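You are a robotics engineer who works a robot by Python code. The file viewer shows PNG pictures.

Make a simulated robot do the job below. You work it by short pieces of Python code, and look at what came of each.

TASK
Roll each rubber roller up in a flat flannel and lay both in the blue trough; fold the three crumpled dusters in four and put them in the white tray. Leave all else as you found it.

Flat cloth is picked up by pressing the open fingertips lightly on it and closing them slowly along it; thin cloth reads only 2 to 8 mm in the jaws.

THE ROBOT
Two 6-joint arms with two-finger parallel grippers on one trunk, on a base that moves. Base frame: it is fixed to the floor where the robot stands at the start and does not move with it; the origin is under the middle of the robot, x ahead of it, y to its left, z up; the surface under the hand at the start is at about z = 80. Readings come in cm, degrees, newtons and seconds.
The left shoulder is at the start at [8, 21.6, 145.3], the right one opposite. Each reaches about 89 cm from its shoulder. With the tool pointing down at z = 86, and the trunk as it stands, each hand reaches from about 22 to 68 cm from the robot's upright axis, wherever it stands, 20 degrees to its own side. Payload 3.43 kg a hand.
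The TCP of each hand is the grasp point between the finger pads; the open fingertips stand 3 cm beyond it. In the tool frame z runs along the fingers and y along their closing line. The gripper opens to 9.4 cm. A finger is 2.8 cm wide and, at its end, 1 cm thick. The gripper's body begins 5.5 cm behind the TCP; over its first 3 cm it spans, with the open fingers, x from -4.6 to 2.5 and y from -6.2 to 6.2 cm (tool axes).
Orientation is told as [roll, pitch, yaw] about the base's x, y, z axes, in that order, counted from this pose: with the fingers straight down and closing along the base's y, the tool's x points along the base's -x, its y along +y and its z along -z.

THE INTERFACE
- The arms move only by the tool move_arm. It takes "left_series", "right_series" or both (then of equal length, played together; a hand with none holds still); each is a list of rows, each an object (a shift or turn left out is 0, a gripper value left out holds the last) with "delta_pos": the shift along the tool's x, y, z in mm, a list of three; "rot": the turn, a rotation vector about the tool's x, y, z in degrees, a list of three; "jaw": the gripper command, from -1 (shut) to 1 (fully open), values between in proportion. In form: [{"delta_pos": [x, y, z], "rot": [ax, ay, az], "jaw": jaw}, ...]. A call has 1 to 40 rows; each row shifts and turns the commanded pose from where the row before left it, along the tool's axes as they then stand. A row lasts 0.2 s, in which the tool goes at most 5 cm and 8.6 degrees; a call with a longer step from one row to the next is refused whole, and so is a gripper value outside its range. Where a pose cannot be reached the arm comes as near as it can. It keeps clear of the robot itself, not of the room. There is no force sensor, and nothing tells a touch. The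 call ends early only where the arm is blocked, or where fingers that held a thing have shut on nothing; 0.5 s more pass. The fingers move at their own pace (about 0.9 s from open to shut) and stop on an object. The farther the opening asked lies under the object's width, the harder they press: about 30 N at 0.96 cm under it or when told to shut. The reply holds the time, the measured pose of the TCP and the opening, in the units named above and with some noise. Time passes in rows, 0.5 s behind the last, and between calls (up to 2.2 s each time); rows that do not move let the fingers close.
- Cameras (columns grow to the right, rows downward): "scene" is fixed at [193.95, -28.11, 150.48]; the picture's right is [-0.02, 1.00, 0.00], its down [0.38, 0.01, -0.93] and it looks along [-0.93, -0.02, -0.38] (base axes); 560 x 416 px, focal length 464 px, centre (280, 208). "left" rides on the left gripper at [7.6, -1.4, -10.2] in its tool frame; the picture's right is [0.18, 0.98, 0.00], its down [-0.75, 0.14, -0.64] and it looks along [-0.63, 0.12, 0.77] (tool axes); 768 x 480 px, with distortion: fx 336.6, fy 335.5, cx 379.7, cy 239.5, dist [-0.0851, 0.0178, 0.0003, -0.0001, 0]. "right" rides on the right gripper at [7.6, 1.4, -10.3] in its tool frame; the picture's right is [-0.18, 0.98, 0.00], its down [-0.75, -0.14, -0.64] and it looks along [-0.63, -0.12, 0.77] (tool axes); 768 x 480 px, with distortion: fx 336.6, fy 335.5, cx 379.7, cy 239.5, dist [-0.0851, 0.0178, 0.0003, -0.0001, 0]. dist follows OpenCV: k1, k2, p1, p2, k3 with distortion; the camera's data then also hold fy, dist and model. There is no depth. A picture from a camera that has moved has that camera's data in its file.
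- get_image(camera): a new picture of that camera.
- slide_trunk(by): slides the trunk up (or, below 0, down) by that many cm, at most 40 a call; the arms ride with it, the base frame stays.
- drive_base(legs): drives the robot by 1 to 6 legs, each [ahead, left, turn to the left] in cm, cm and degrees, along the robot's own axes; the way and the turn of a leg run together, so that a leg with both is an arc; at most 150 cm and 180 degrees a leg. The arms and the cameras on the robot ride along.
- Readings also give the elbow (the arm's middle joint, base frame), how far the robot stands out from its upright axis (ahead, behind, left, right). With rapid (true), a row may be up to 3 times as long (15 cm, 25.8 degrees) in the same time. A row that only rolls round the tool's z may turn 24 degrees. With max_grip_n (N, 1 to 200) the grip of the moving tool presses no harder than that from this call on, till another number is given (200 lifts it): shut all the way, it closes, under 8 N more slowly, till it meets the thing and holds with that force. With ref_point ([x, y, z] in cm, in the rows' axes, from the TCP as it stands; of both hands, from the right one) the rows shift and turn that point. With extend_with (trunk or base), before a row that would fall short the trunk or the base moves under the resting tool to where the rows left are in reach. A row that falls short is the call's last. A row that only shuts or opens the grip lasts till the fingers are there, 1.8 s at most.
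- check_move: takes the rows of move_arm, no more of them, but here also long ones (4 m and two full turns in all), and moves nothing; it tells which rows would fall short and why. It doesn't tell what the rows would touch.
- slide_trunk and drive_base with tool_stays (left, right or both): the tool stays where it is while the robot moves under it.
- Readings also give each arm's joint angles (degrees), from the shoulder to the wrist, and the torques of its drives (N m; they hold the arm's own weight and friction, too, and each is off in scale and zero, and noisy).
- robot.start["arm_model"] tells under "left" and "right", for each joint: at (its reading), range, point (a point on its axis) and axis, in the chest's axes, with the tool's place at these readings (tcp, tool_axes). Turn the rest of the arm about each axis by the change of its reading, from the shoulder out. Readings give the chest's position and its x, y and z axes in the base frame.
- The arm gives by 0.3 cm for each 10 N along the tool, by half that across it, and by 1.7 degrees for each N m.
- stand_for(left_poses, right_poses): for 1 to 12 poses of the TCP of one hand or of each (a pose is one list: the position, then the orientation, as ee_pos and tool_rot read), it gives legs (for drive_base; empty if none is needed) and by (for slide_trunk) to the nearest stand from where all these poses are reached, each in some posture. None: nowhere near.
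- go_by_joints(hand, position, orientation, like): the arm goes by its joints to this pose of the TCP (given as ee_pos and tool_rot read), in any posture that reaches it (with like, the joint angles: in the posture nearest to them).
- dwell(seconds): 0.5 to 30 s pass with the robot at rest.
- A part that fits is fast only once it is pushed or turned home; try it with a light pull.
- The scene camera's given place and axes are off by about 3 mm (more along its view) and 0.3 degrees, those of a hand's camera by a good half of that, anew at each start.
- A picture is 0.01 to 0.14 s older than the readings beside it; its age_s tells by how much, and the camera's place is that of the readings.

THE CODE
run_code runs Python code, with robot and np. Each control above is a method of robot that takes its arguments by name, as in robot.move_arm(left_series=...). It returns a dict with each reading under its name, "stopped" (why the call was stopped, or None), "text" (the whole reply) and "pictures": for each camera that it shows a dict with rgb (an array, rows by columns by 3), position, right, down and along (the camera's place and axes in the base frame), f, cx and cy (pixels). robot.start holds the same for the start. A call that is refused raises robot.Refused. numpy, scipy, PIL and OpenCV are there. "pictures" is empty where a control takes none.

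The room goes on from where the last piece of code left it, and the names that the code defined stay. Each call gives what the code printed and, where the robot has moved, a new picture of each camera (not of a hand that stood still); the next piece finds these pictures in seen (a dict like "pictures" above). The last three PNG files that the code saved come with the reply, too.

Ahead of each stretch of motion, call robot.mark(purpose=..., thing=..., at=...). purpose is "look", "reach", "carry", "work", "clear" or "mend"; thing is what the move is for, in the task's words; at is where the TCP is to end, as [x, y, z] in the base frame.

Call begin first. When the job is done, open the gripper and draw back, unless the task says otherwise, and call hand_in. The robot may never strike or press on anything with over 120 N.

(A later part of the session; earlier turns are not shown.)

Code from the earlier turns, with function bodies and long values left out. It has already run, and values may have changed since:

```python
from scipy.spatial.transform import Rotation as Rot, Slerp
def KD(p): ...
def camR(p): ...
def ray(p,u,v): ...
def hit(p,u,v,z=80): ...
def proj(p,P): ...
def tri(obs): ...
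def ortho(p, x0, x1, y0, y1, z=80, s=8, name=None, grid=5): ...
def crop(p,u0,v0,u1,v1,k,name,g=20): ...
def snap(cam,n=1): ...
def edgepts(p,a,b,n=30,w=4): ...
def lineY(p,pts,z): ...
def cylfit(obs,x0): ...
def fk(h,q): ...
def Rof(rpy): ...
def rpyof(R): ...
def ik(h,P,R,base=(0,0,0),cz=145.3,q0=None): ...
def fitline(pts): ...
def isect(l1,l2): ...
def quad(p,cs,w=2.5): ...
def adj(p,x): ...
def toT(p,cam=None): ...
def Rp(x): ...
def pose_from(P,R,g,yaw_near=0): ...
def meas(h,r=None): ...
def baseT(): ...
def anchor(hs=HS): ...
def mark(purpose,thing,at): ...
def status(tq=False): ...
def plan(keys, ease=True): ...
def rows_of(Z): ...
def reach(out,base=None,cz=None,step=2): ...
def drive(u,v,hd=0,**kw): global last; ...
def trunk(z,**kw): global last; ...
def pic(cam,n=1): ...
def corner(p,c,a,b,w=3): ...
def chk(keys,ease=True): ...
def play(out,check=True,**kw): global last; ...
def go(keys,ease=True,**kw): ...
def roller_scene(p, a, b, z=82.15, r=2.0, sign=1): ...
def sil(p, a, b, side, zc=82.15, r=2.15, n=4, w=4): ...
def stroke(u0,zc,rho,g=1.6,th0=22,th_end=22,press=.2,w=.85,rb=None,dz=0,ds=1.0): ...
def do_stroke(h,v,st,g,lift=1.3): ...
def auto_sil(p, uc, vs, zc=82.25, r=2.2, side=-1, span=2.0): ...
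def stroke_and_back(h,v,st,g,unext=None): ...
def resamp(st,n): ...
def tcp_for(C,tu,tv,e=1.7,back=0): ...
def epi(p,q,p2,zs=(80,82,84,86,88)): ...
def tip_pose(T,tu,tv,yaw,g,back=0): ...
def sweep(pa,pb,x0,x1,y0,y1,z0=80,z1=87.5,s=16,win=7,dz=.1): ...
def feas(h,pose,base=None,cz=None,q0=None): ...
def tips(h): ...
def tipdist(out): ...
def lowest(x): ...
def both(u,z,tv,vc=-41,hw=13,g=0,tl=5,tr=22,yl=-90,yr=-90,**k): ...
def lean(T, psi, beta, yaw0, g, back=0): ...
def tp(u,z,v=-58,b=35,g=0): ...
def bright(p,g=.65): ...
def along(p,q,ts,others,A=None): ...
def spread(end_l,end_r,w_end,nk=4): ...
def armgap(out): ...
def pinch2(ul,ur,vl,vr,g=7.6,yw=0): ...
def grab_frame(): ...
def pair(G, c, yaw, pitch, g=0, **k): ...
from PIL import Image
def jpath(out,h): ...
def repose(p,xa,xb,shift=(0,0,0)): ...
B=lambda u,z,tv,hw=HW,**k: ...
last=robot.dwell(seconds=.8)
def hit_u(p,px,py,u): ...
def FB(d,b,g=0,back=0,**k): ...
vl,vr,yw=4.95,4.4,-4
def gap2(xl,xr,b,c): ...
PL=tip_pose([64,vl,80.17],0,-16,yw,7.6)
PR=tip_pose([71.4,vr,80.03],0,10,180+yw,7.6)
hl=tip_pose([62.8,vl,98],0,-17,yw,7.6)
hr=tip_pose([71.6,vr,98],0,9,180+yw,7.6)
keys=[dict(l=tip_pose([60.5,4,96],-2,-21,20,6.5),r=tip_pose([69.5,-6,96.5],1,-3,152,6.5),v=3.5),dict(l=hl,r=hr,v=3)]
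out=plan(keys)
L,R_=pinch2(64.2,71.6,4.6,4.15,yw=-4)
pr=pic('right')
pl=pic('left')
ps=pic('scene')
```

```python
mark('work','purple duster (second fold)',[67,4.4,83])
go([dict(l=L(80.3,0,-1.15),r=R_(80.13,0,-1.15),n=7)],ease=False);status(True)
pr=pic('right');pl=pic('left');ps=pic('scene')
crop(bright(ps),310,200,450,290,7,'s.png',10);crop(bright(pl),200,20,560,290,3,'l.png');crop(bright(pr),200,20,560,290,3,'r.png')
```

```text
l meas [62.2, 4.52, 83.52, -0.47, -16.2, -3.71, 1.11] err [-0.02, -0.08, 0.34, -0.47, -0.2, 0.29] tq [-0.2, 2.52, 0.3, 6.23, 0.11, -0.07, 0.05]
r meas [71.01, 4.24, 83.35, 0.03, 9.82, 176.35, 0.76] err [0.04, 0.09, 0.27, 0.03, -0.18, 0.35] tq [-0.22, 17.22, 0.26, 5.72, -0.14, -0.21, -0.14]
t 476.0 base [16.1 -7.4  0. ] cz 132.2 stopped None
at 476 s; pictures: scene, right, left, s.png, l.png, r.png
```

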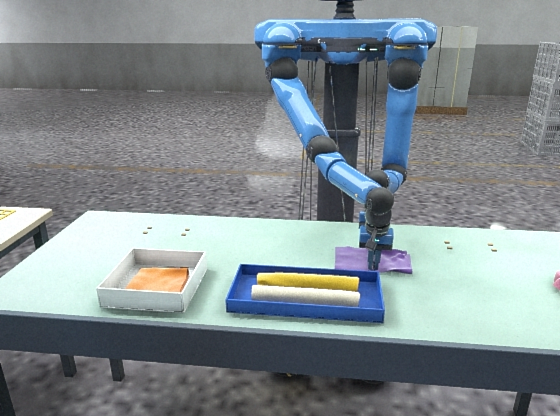

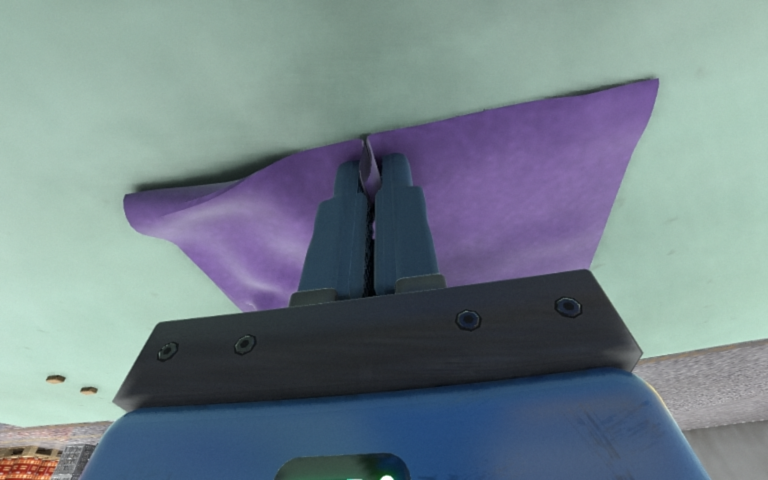

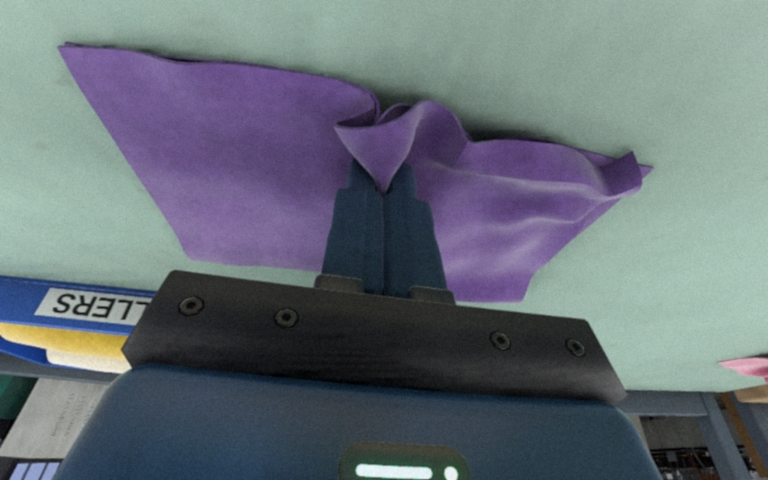

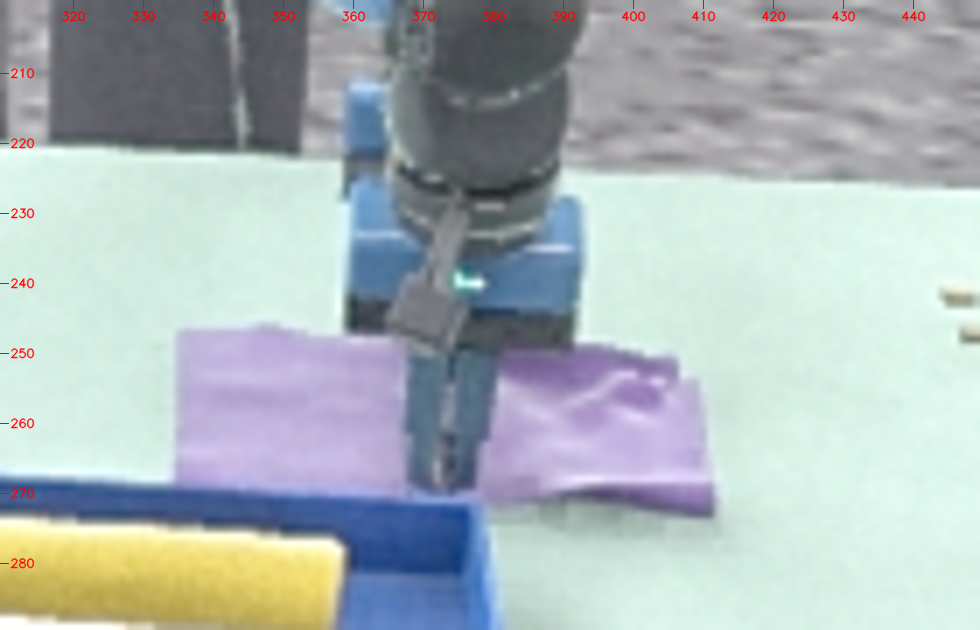

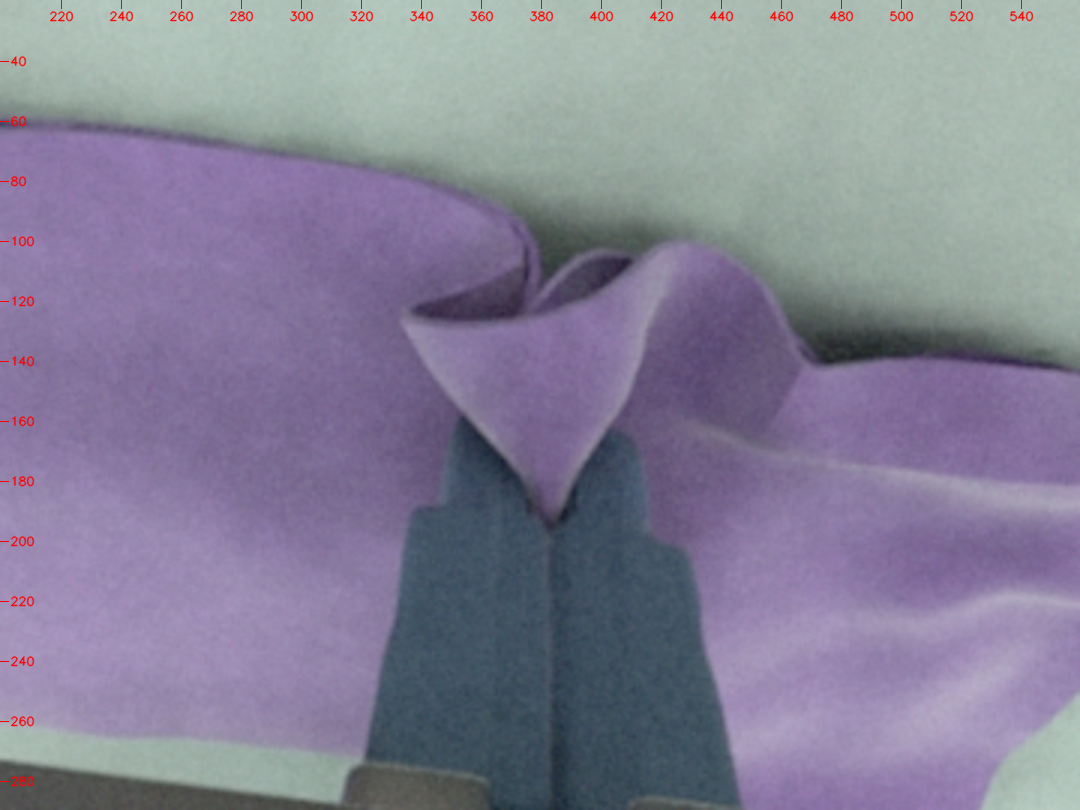

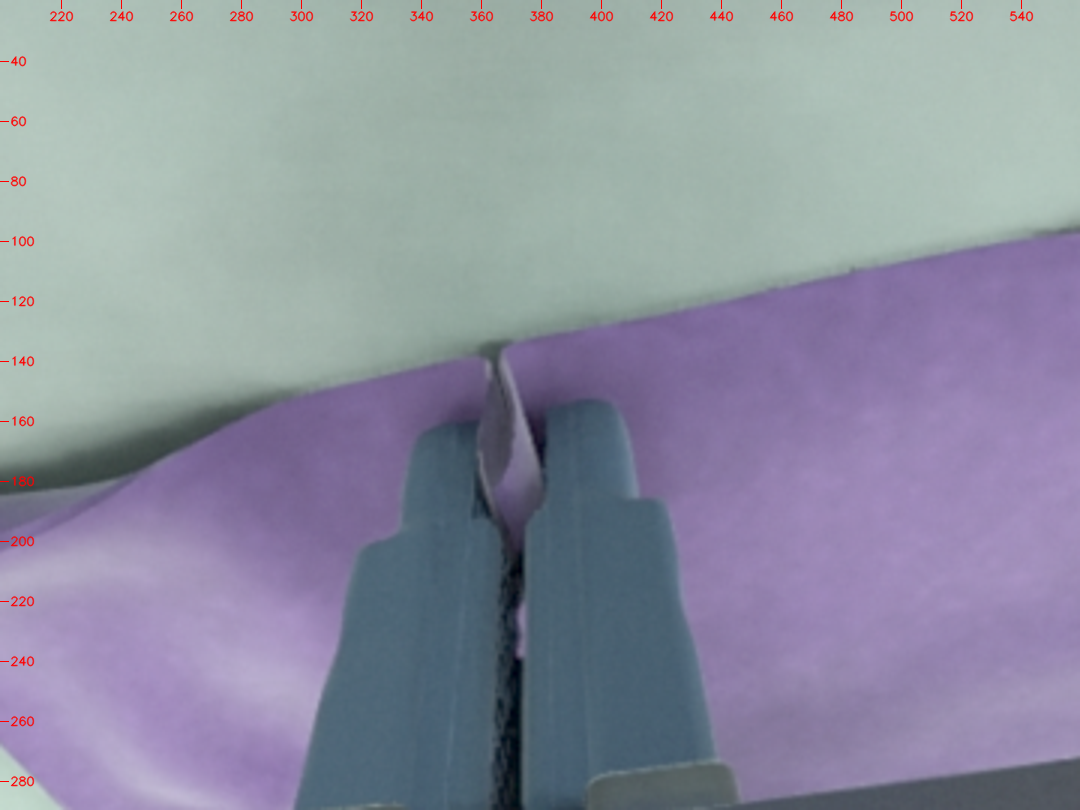

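```python
G,c0=grab_frame();print(c0)
Y=-86.5
lift=[pair(G,c0+[0,0,1.2],0,0,n=2),pair(G,c0+[.5,0,6],0,3,v=1.8),pair(G,c0+[1.5,-.5,12],-4,12,v=2),pair(G,[71,0,97],-41,30,v=3),pair(G,[74,-9.4,98.5],Y,40,v=3)]
out=plan(lift);print(armgap(out));print(np.round(lift[-1]['l'],1),np.round(lift[-1]['r'],1))
mark('carry','folded purple duster',[72,-9.4,100.7])
go(lift);status(True)
pr=pic('right');pl=pic('left');ps=pic('scene')
crop(bright(ps),290,180,380,280,9,'s.png',10);crop(bright(pl),200,0,560,290,3,'l.png');crop(bright(pr),200,0,560,290,3,'r.png')
```

```text
[66.75   4.375 80.215]
[2.4, 2.3, 2.2, 2.1, 2.3, 2.3, 2.6, 2.8, 2.6, 2.4, 2.5, 2.9]
[ 72.1  -4.9 100.7 -17.4 -39.9 -96.4   0. ] [ 72.2 -13.6 100.7  10.8 -39.   93.1   0. ]
l meas [72.02, -4.82, 100.68, -17.36, -39.64, -95.99, 0.38] err [-0.03, 0.05, -0.06, 0.03, 0.22, 0.37] tq [-0.18, 7.44, 1.02, 9.67, -0.15, 1.12, -0.02]
r meas [72.21, -13.61, 100.63, 10.73, -38.81, 93.02, 0.49] err [0.03, 0.02, -0.09, -0.08, 0.14, -0.12] tq [-0.51, 11.71, 0.28, 7.19, -0.28, 0.65, -0.16]
t 481.0 base [16.3 -7.4  0. ] cz 132.2 stopped None
at 482 s; pictures: scene, right, left, s.png, l.png, r.png
```

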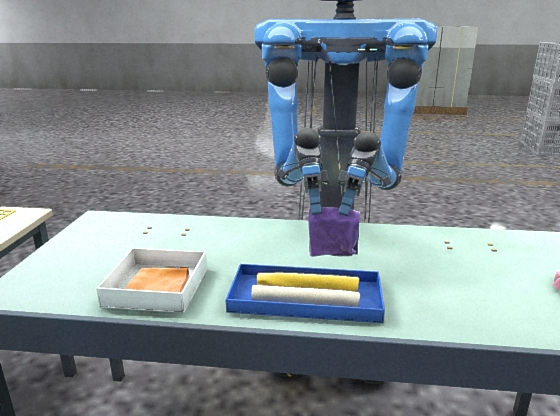

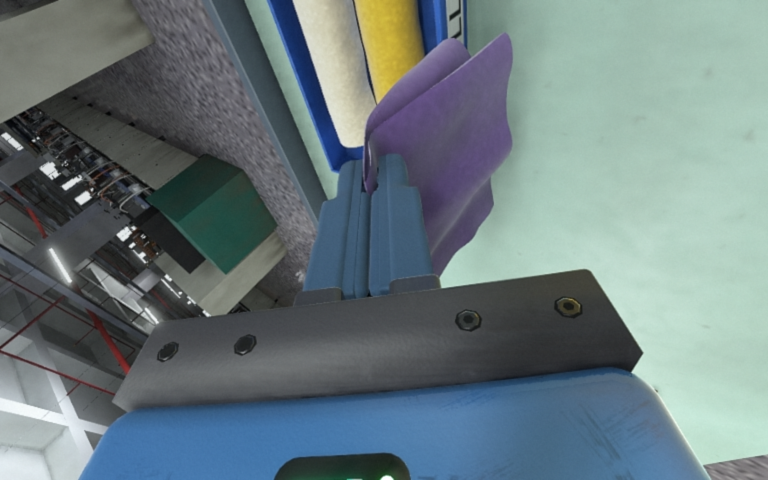

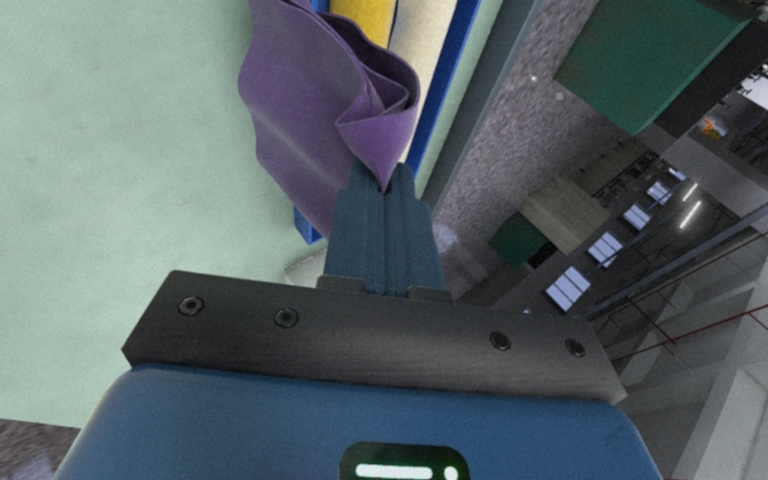

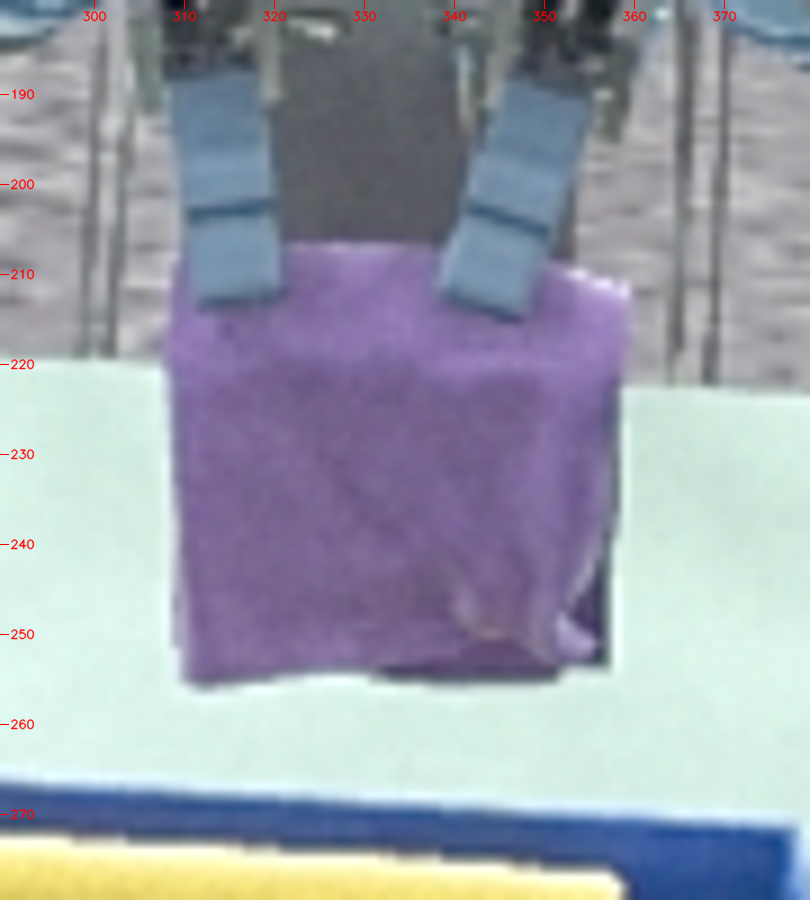

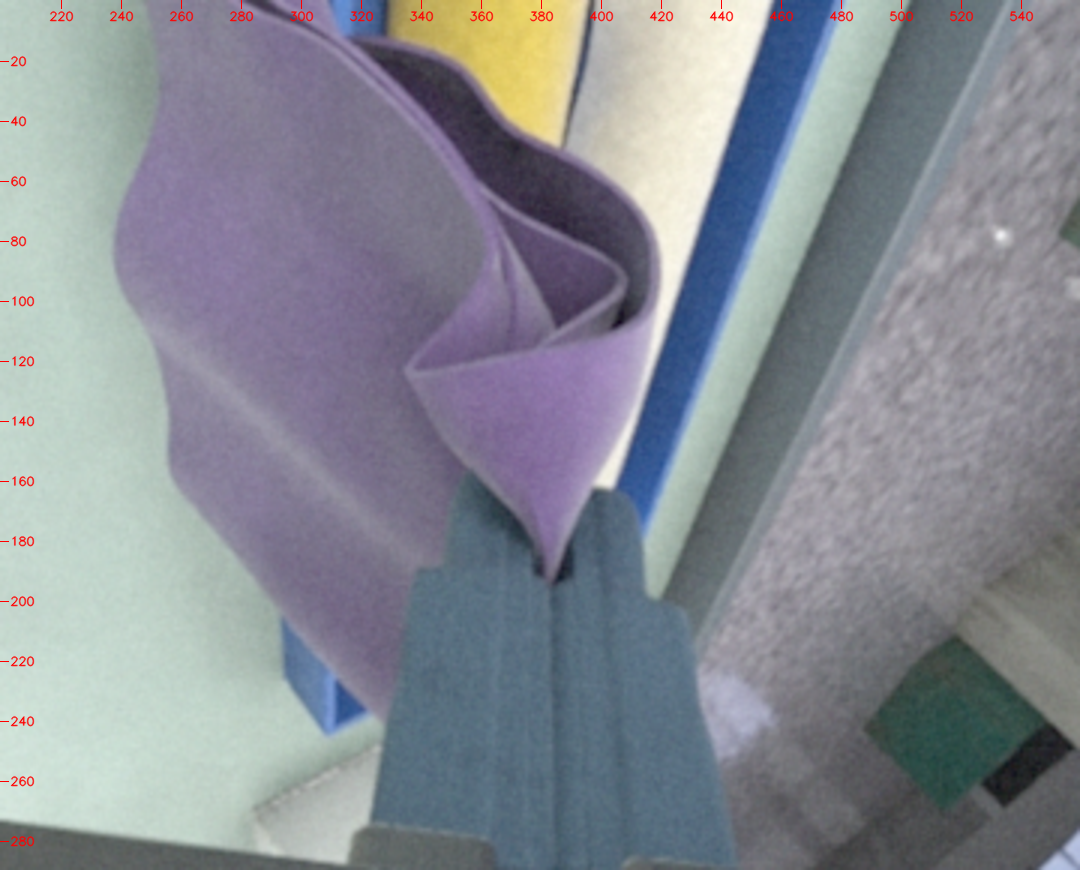

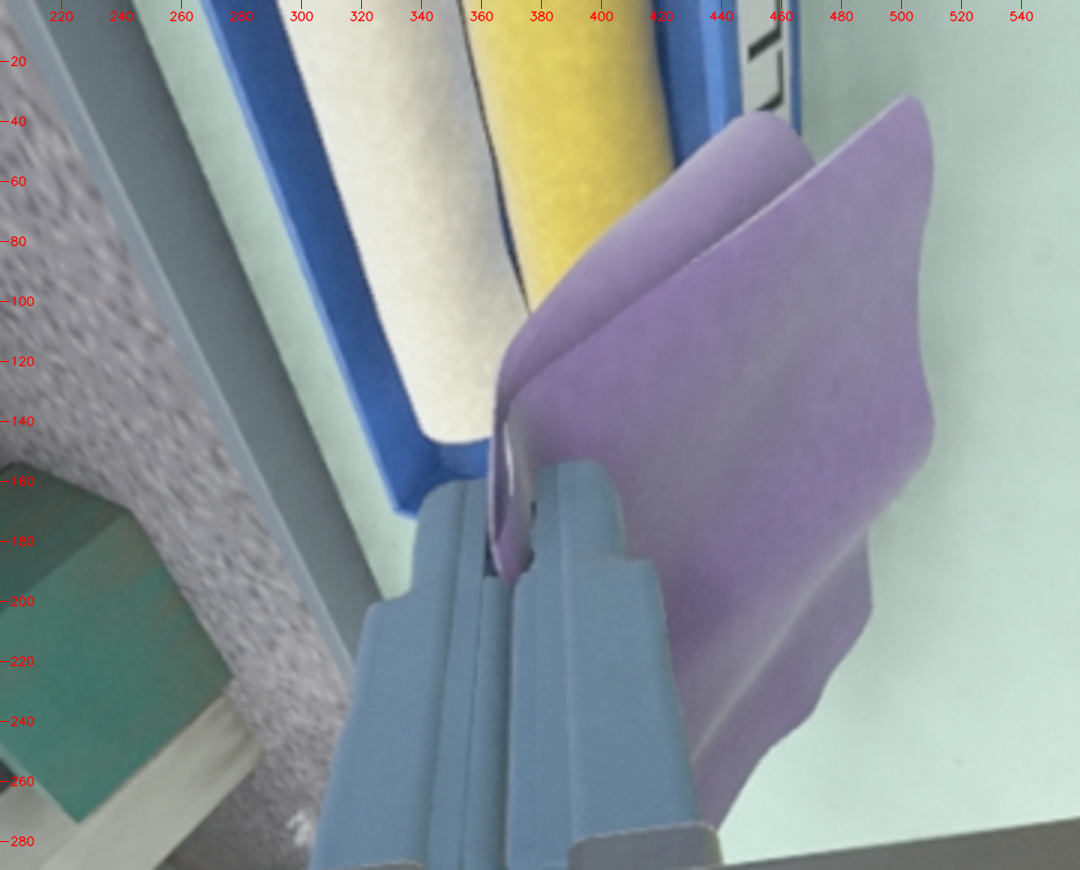

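```python
mark('carry','folded purple duster',[84,-57.8,86])
drive(16.3,-54,0);status()
V=-57.8
keys=[pair(G,[85,V+.8,100],Y,42,v=3),pair(G,[94.5,V,98.3],Y,45,v=2.4),pair(G,[96.2,V,95.3],Y,45,v=1.3)]
go(keys);last=robot.dwell(seconds=.5);status()
pr=pic('right');pl=pic('left');ps=pic('scene')
crop(bright(ps),85,215,215,315,8,'s.png',10);crop(bright(pl),200,0,560,290,3,'l.png');crop(bright(pr),200,0,560,290,3,'r.png')
```

```text
l meas [72.05, -51.38, 100.73, -17.44, -39.63, -95.95, 0.38] err [0.0, 0.0, 0.0, 0.0, 0.0, 0.0]
r meas [72.22, -60.17, 100.7, 10.8, -38.8, 93.12, 0.49] err [0.0, 0.0, 0.0, 0.0, 0.0, 0.0]
t 485.1 base [ 16.3 -53.9  -0. ] cz 132.2 stopped None
l meas [94.06, -53.43, 97.37, -17.58, -44.44, -97.33, 0.38] err [-0.0, -0.16, 0.01, 0.2, 0.25, -0.16]
r meas [94.21, -62.18, 97.33, 10.95, -43.95, 93.41, 0.49] err [0.02, -0.15, -0.02, -0.1, -0.05, -0.23]
t 488.5 base [ 16.3 -54.   -0. ] cz 132.2 stopped None
at 489 s; pictures: scene, right, left, s.png, l.png, r.png
```

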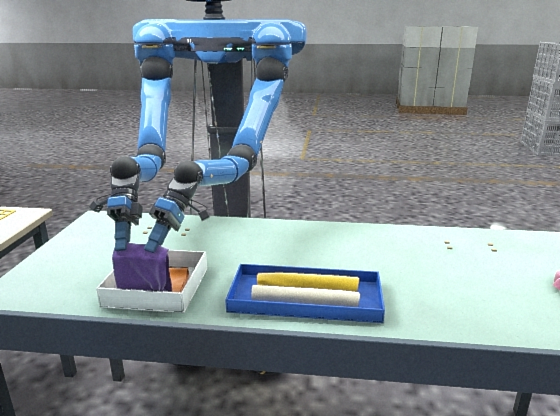

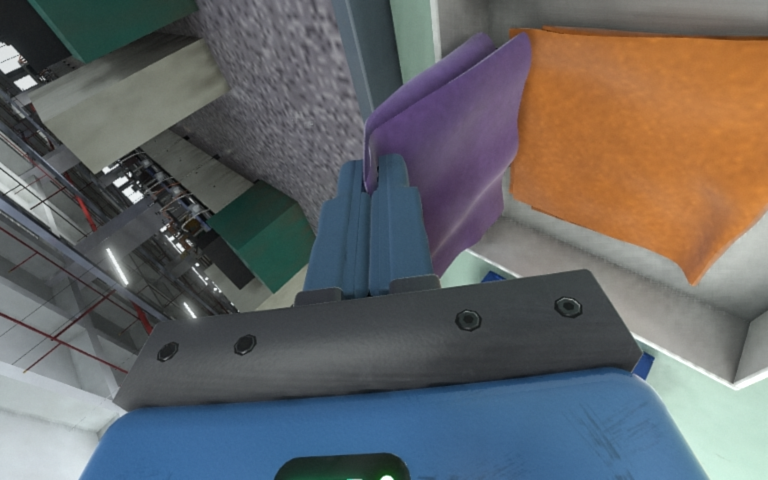

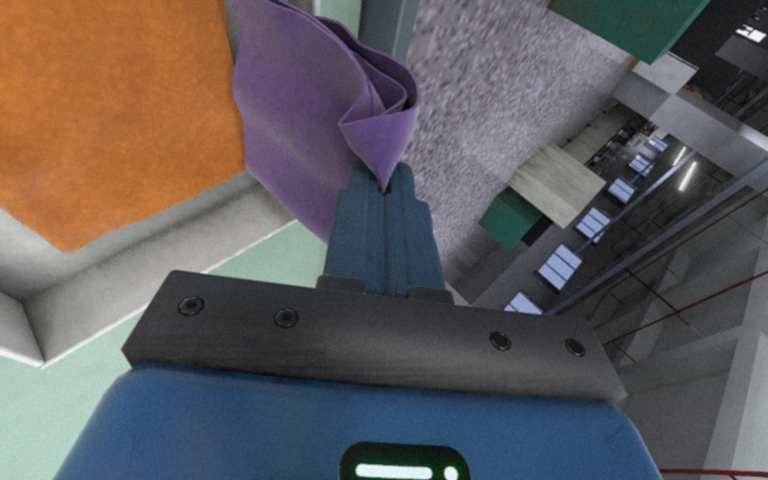

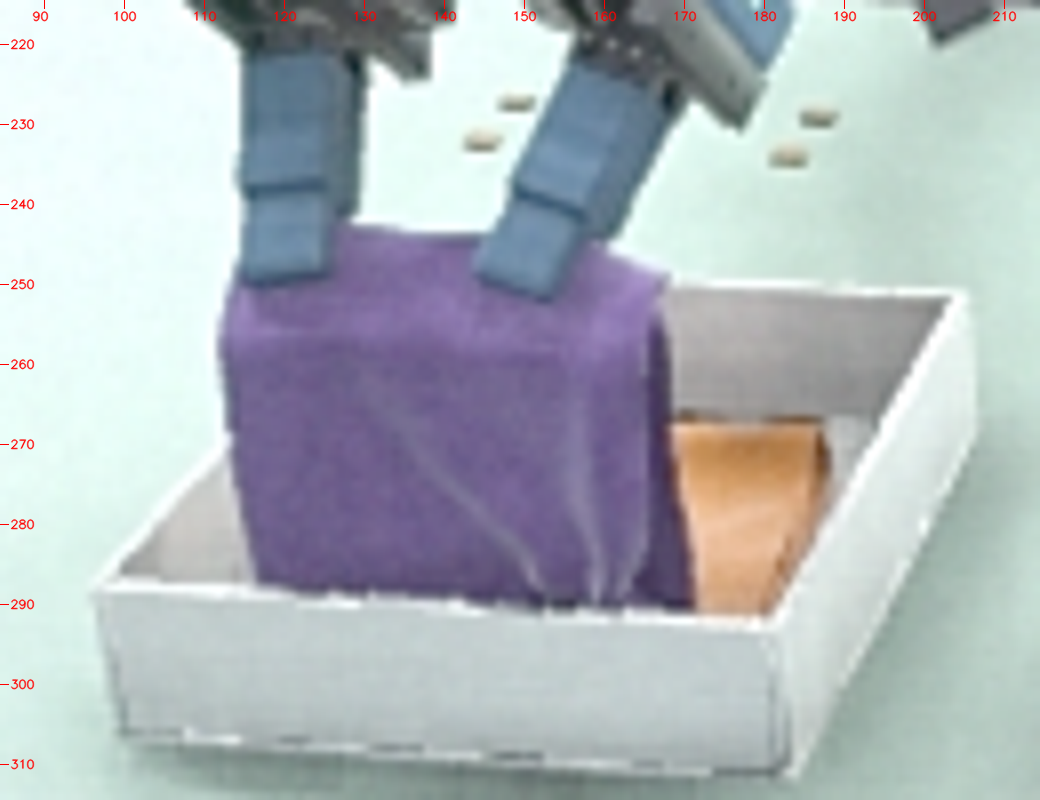

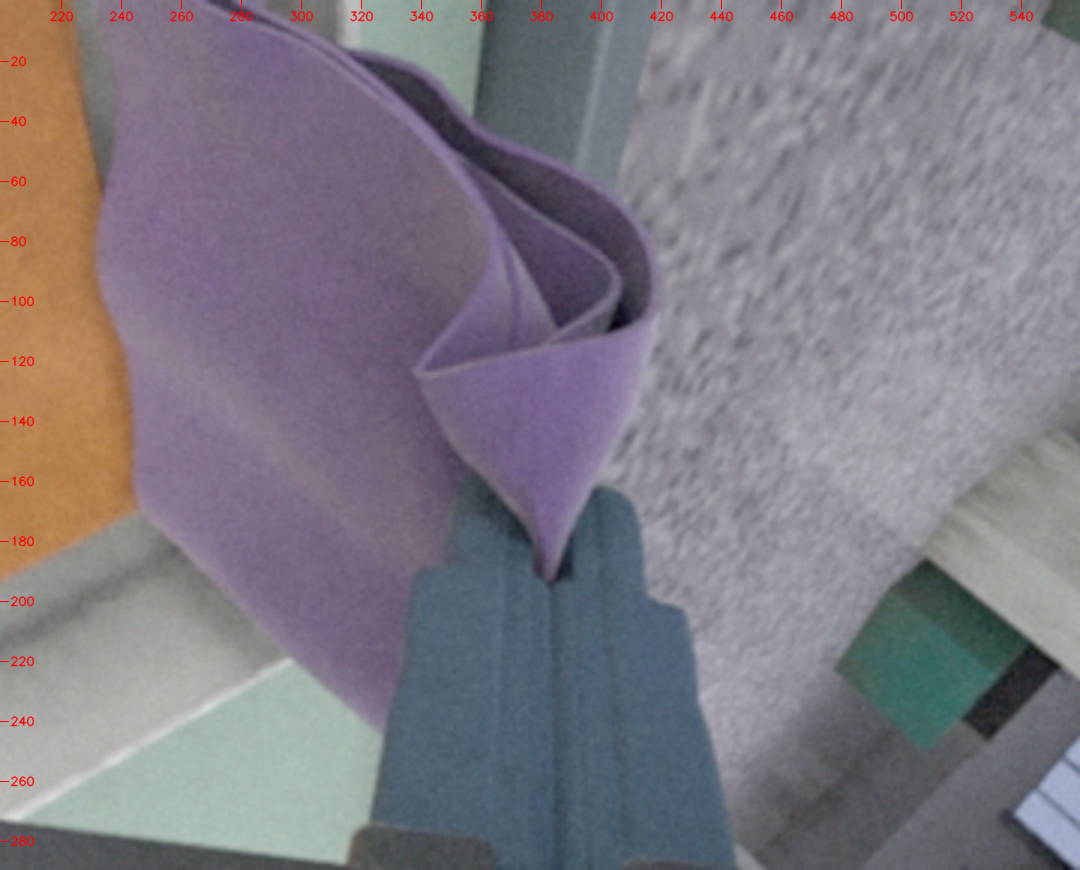

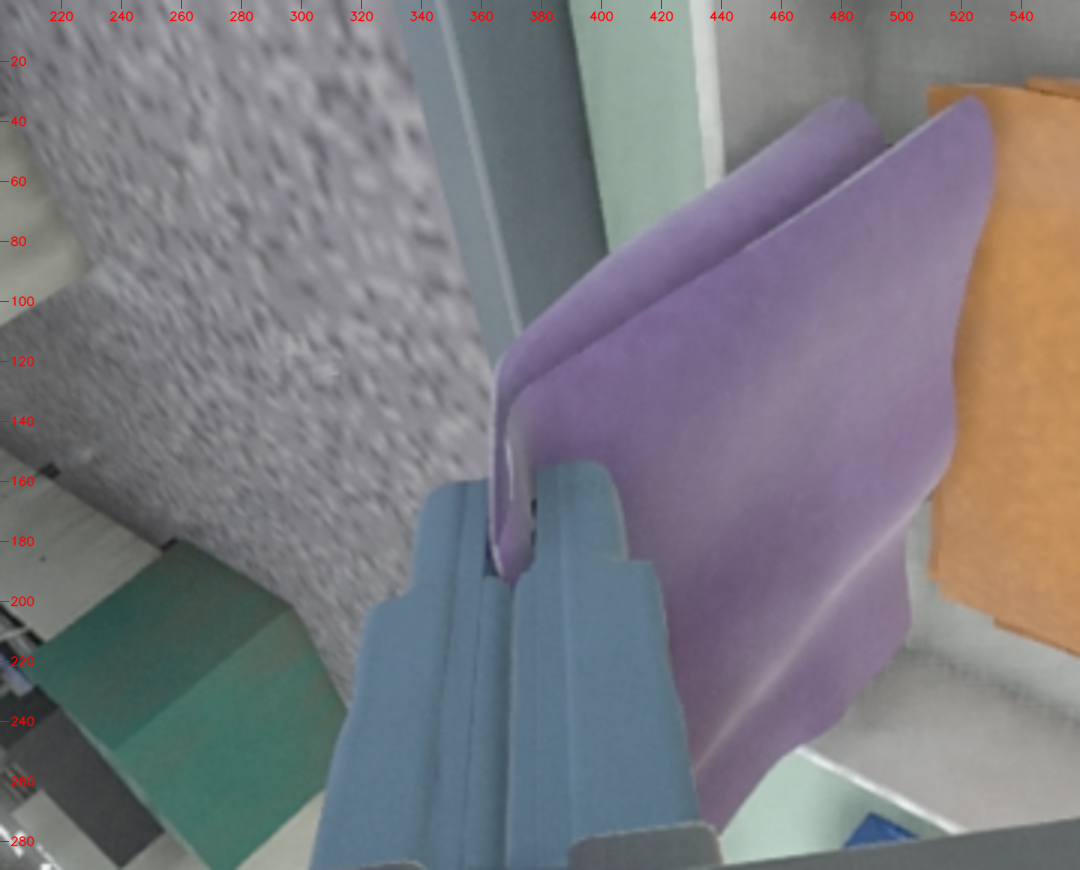

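```python
keys=[pair(G,[95.0,V,93.0],Y,44,v=1.3),pair(G,[91.8,V,90.3],Y,41,v=1.5),pair(G,[87.6,V,86.2],Y,38,v=1.5),pair(G,[84.6,V,83.6],Y,36,v=1.1)]
go(keys);status()
pr=pic('right');pl=pic('left');ps=pic('scene')
crop(bright(ps),85,215,215,315,8,'s.png',10);crop(bright(pl),240,20,600,290,3,'l.png');crop(bright(pr),160,20,520,290,3,'r.png')
```

```text
l meas [82.78, -53.36, 85.98, -17.04, -36.36, -95.65, 0.38] err [-0.03, -0.09, 0.01, 0.07, -0.37, 0.08]
r meas [82.89, -62.11, 85.93, 10.62, -35.07, 92.68, 0.49] err [-0.05, -0.09, -0.01, -0.02, -0.06, -0.06]
t 491.7 base [ 16.3 -54.   -0. ] cz 132.2 stopped None
at 492 s; pictures: scene, right, left, s.png, l.png, r.png
```

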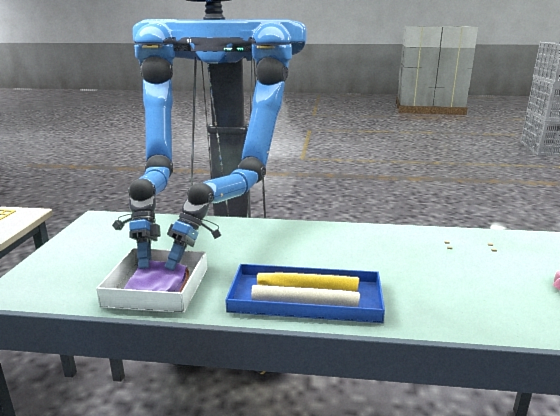

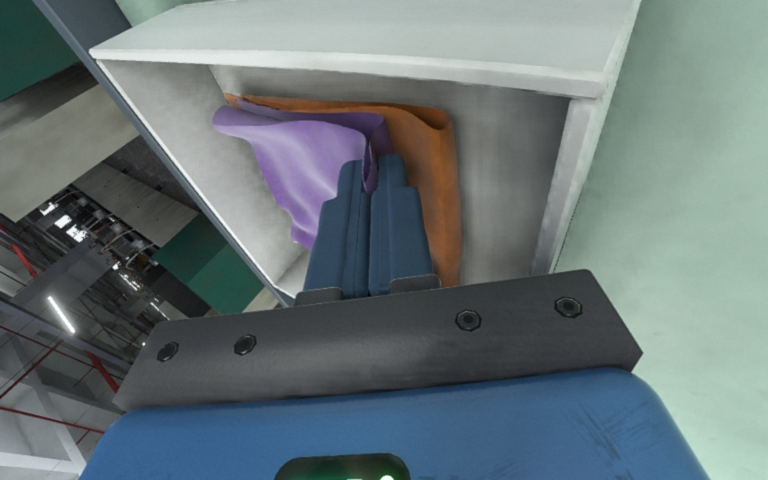

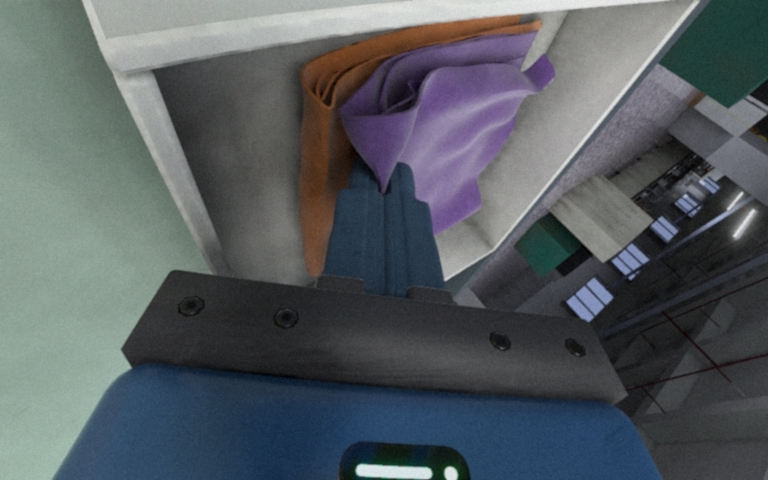

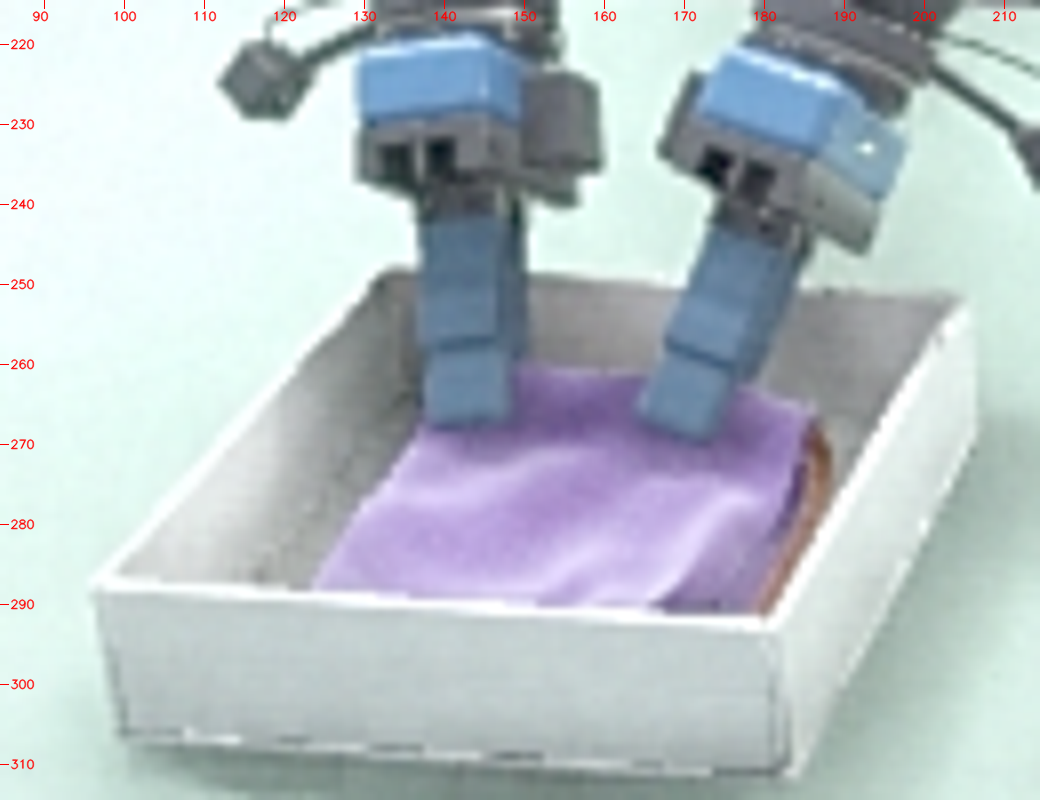

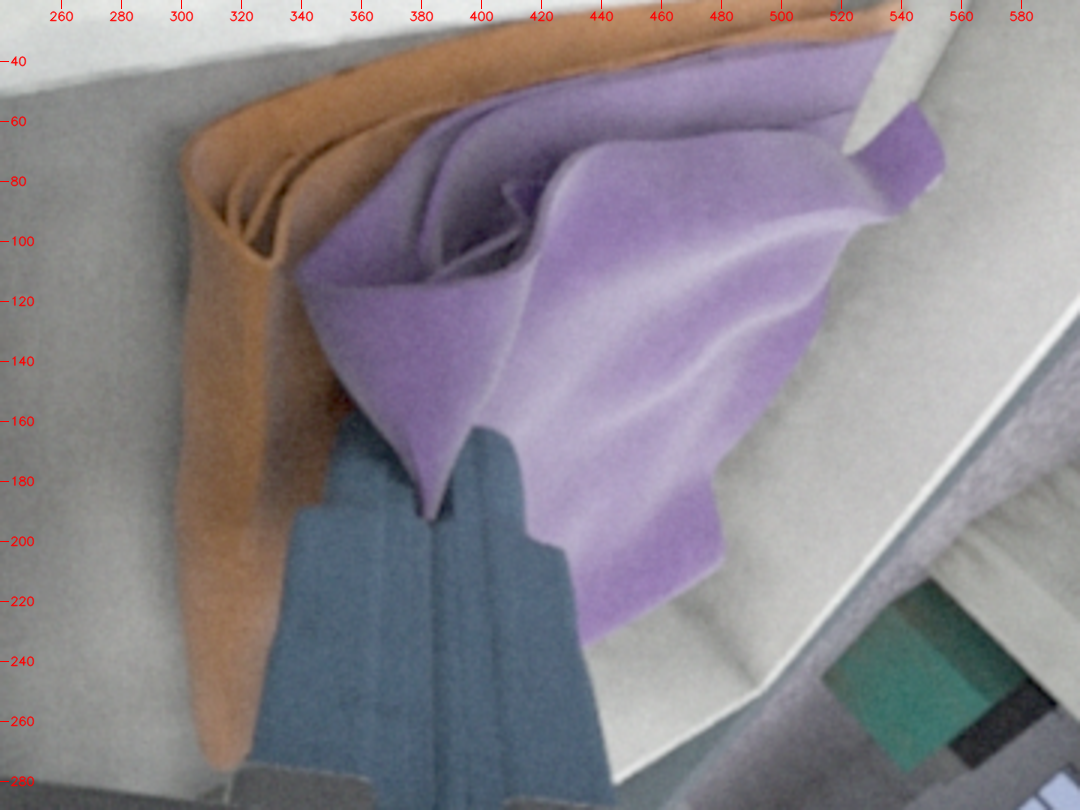

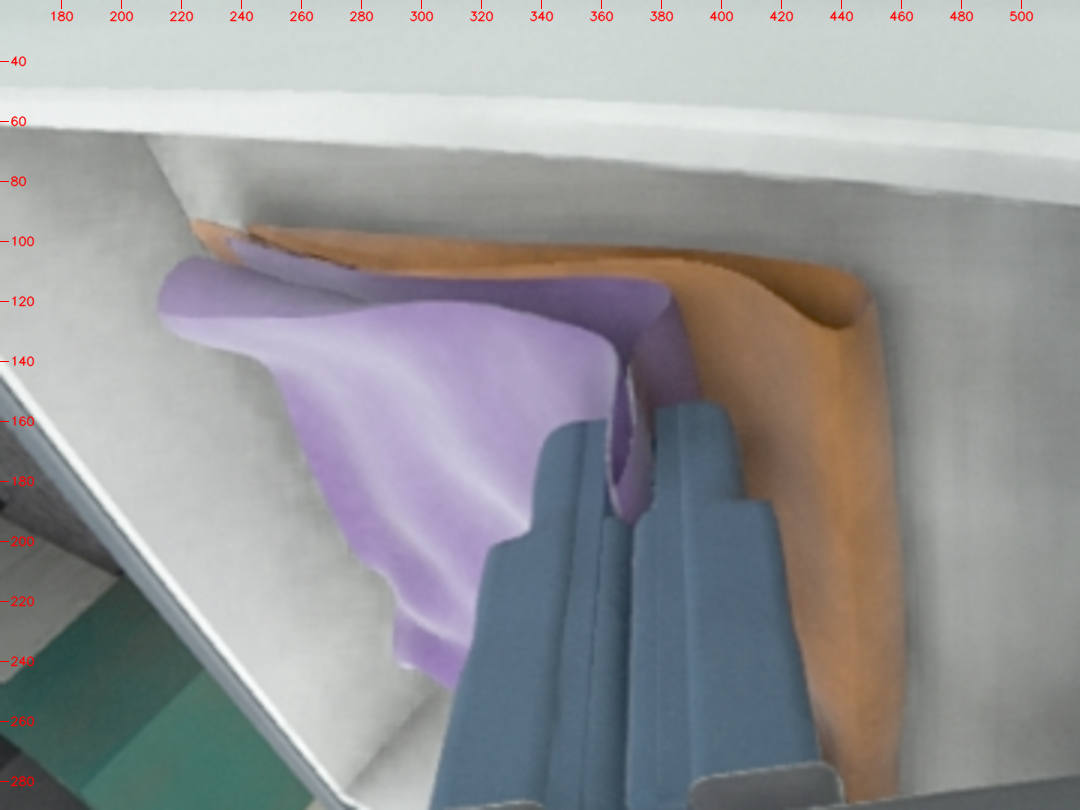

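```python
keys=[pair(G,[83.5,V,83.7],Y,36,n=2),pair(G,[83.6,V,84.1],Y,36,g=2.2,n=3),pair(G,[83.0,V,85],Y,36,g=2.6,n=2),pair(G,[81,V,88],Y,36,g=2.6,v=1.8),pair(G,[80,V,97],Y,28,g=3,v=3.5)]
for k in keys: print(lowest(np.array(k['l'])),lowest(np.array(k['r'])))
mark('clear','folded purple duster',[78.5,V,99.5])
go(keys);status()
ps=pic('scene');pl=pic('left');pr=pic('right')
crop(ps,80,210,240,330,6,'s.png')
ortho(pl,74,102,-71,-43,82.2,30,'l.png',2);ortho(pr,74,102,-71,-43,82.2,30,'r.png',2)
```

```text
(82.86, 86.01) (82.85, 86.51)
(82.6, 86.41) (82.61, 86.91)
(83.38, 87.31) (83.4, 87.81)
(86.38, 90.31) (86.4, 90.81)
(95.53, 100.61) (95.56, 101.12)
l meas [78.53, -53.37, 99.59, -16.45, -28.07, -94.24, 2.86] err [-0.03, -0.11, -0.01, 0.21, 0.15, 0.28]
r meas [78.59, -62.16, 99.54, 10.25, -27.24, 91.87, 2.86] err [-0.09, -0.13, -0.01, -0.11, -0.15, -0.12]
t 494.8 base [ 16.3 -54.   -0. ] cz 132.2 stopped None
at 495 s; pictures: scene, right, left, s.png, l.png, r.png
```

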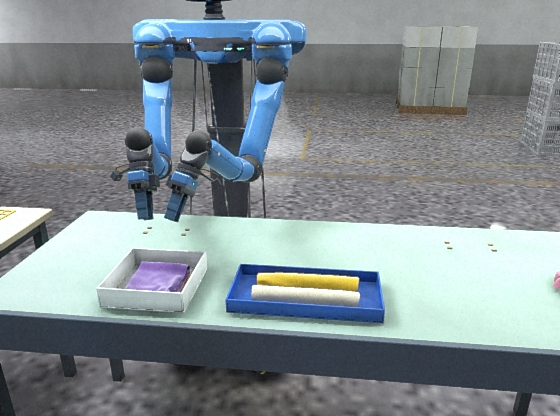

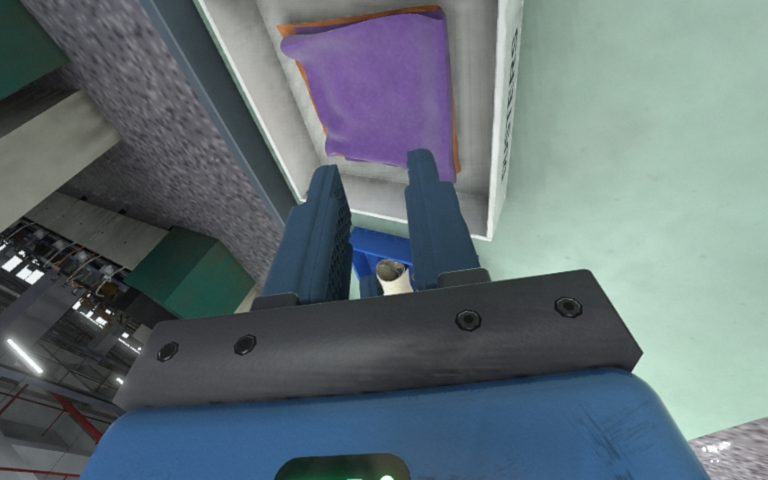

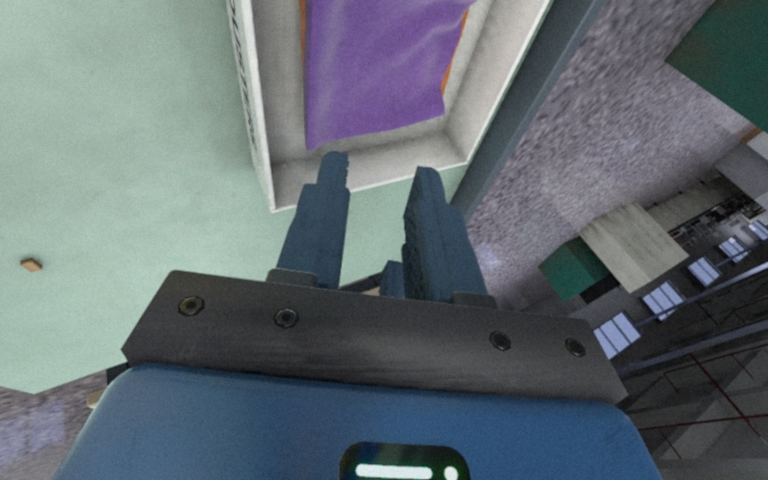

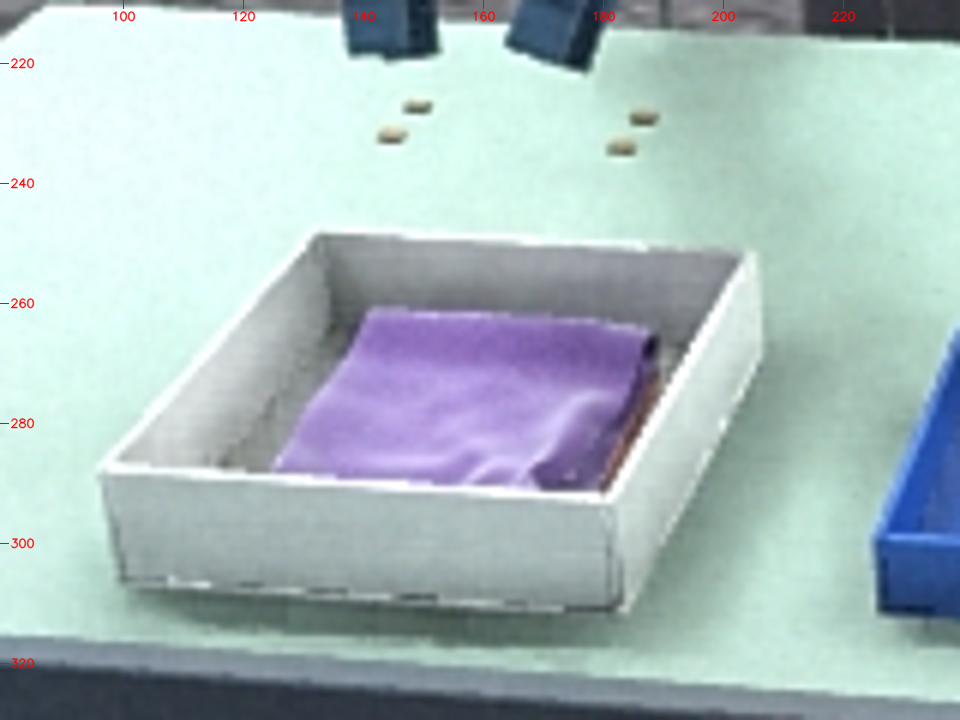

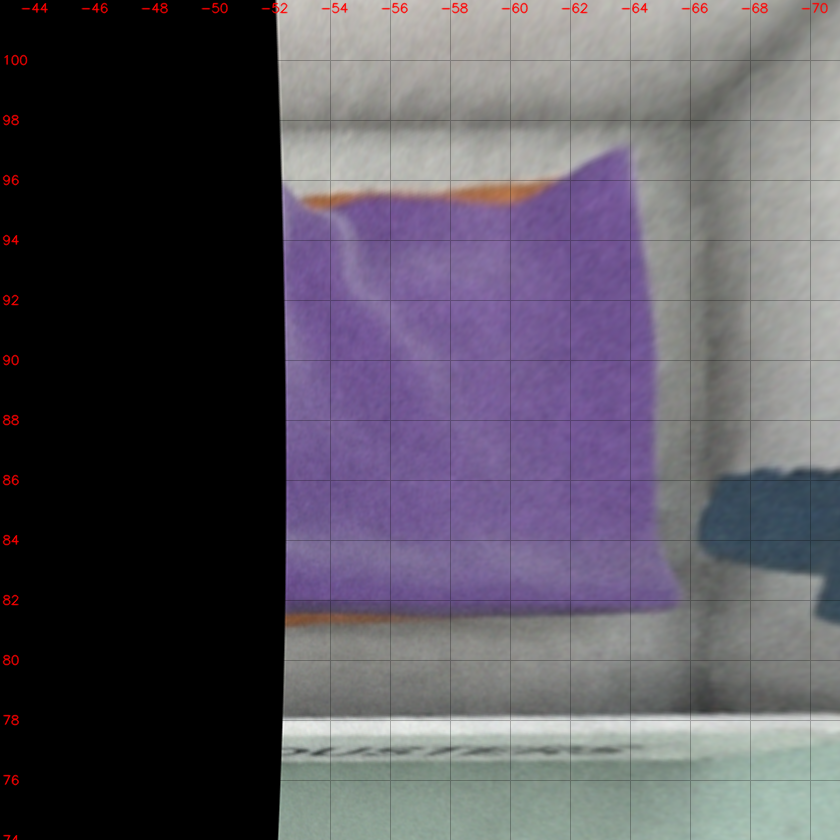

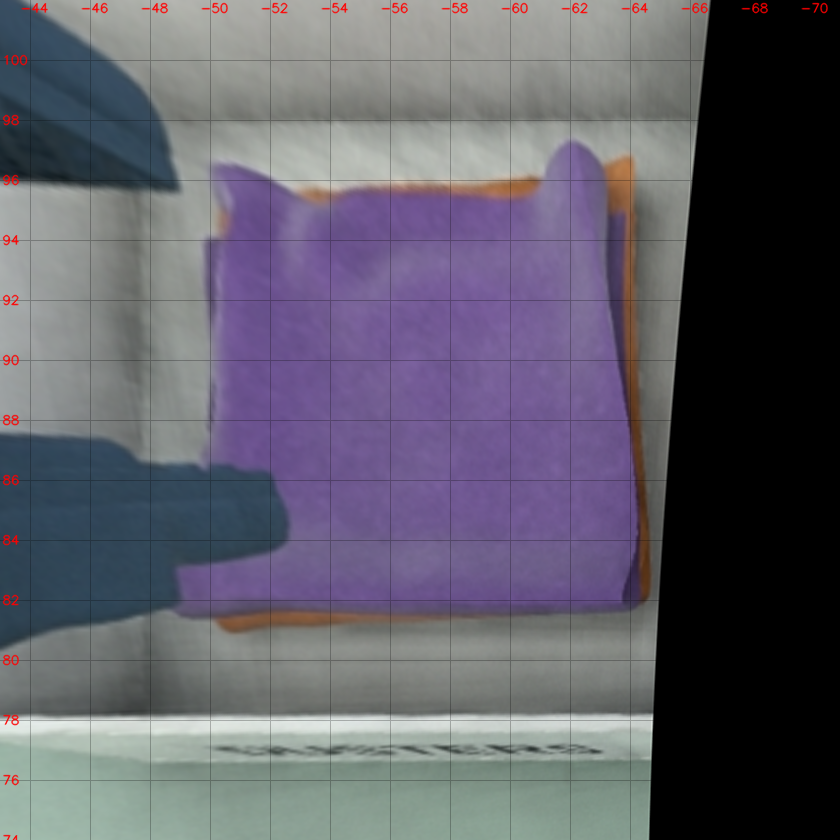

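```python
BV=22.0;dv=BV+54
hl=lean([72,56-dv,95],8,24,-15,3.4)
hr=lean([68,18-dv,100],58,40,10,3.4)
keys=[dict(l=hl,r=hr,v=4)]
out=plan(keys);print(len(out['left']),armgap(out),[lowest(x) for x in out['left'][::3]],chk(keys)['text'])
```

```text
12 [2.8, 7.0, 11.6, 16.7, 21.7, 26.9, 29.6] [(95.53, 100.61), (95.09, 100.82), (94.73, 101.04), (94.39, 101.14)] every row is in reach
at 495 s; pictures: scene
```

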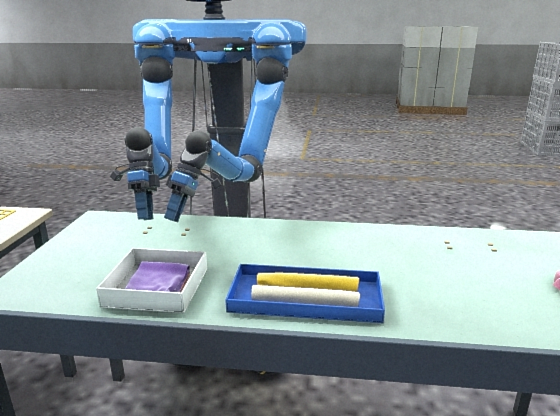

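```python
mark('reach','pink duster',[71,56,97.7])
go(keys)
drive(16.3,BV,0);status()
pl=pic('left',3);pr=pic('right',2);ps=pic('scene',3)
Image.fromarray(pl['rgb']).save('l.png')
ortho(pl,70,108,44,82,80.5,24,'o.png',2)
```

```text
l meas [71.22, 55.97, 97.73, 3.1, -23.72, -7.19, 3.46] err [0.0, 0.0, 0.0, 0.0, 0.0, 0.0]
r meas [67.3, 16.46, 102.31, 33.8, -21.47, 67.7, 3.46] err [0.0, 0.0, 0.0, 0.0, 0.0, 0.0]
t 502.3 base [16.6 22.5 -0.4] cz 132.2 stopped None
at 502 s; pictures: scene, right, left, l.png, o.png
```

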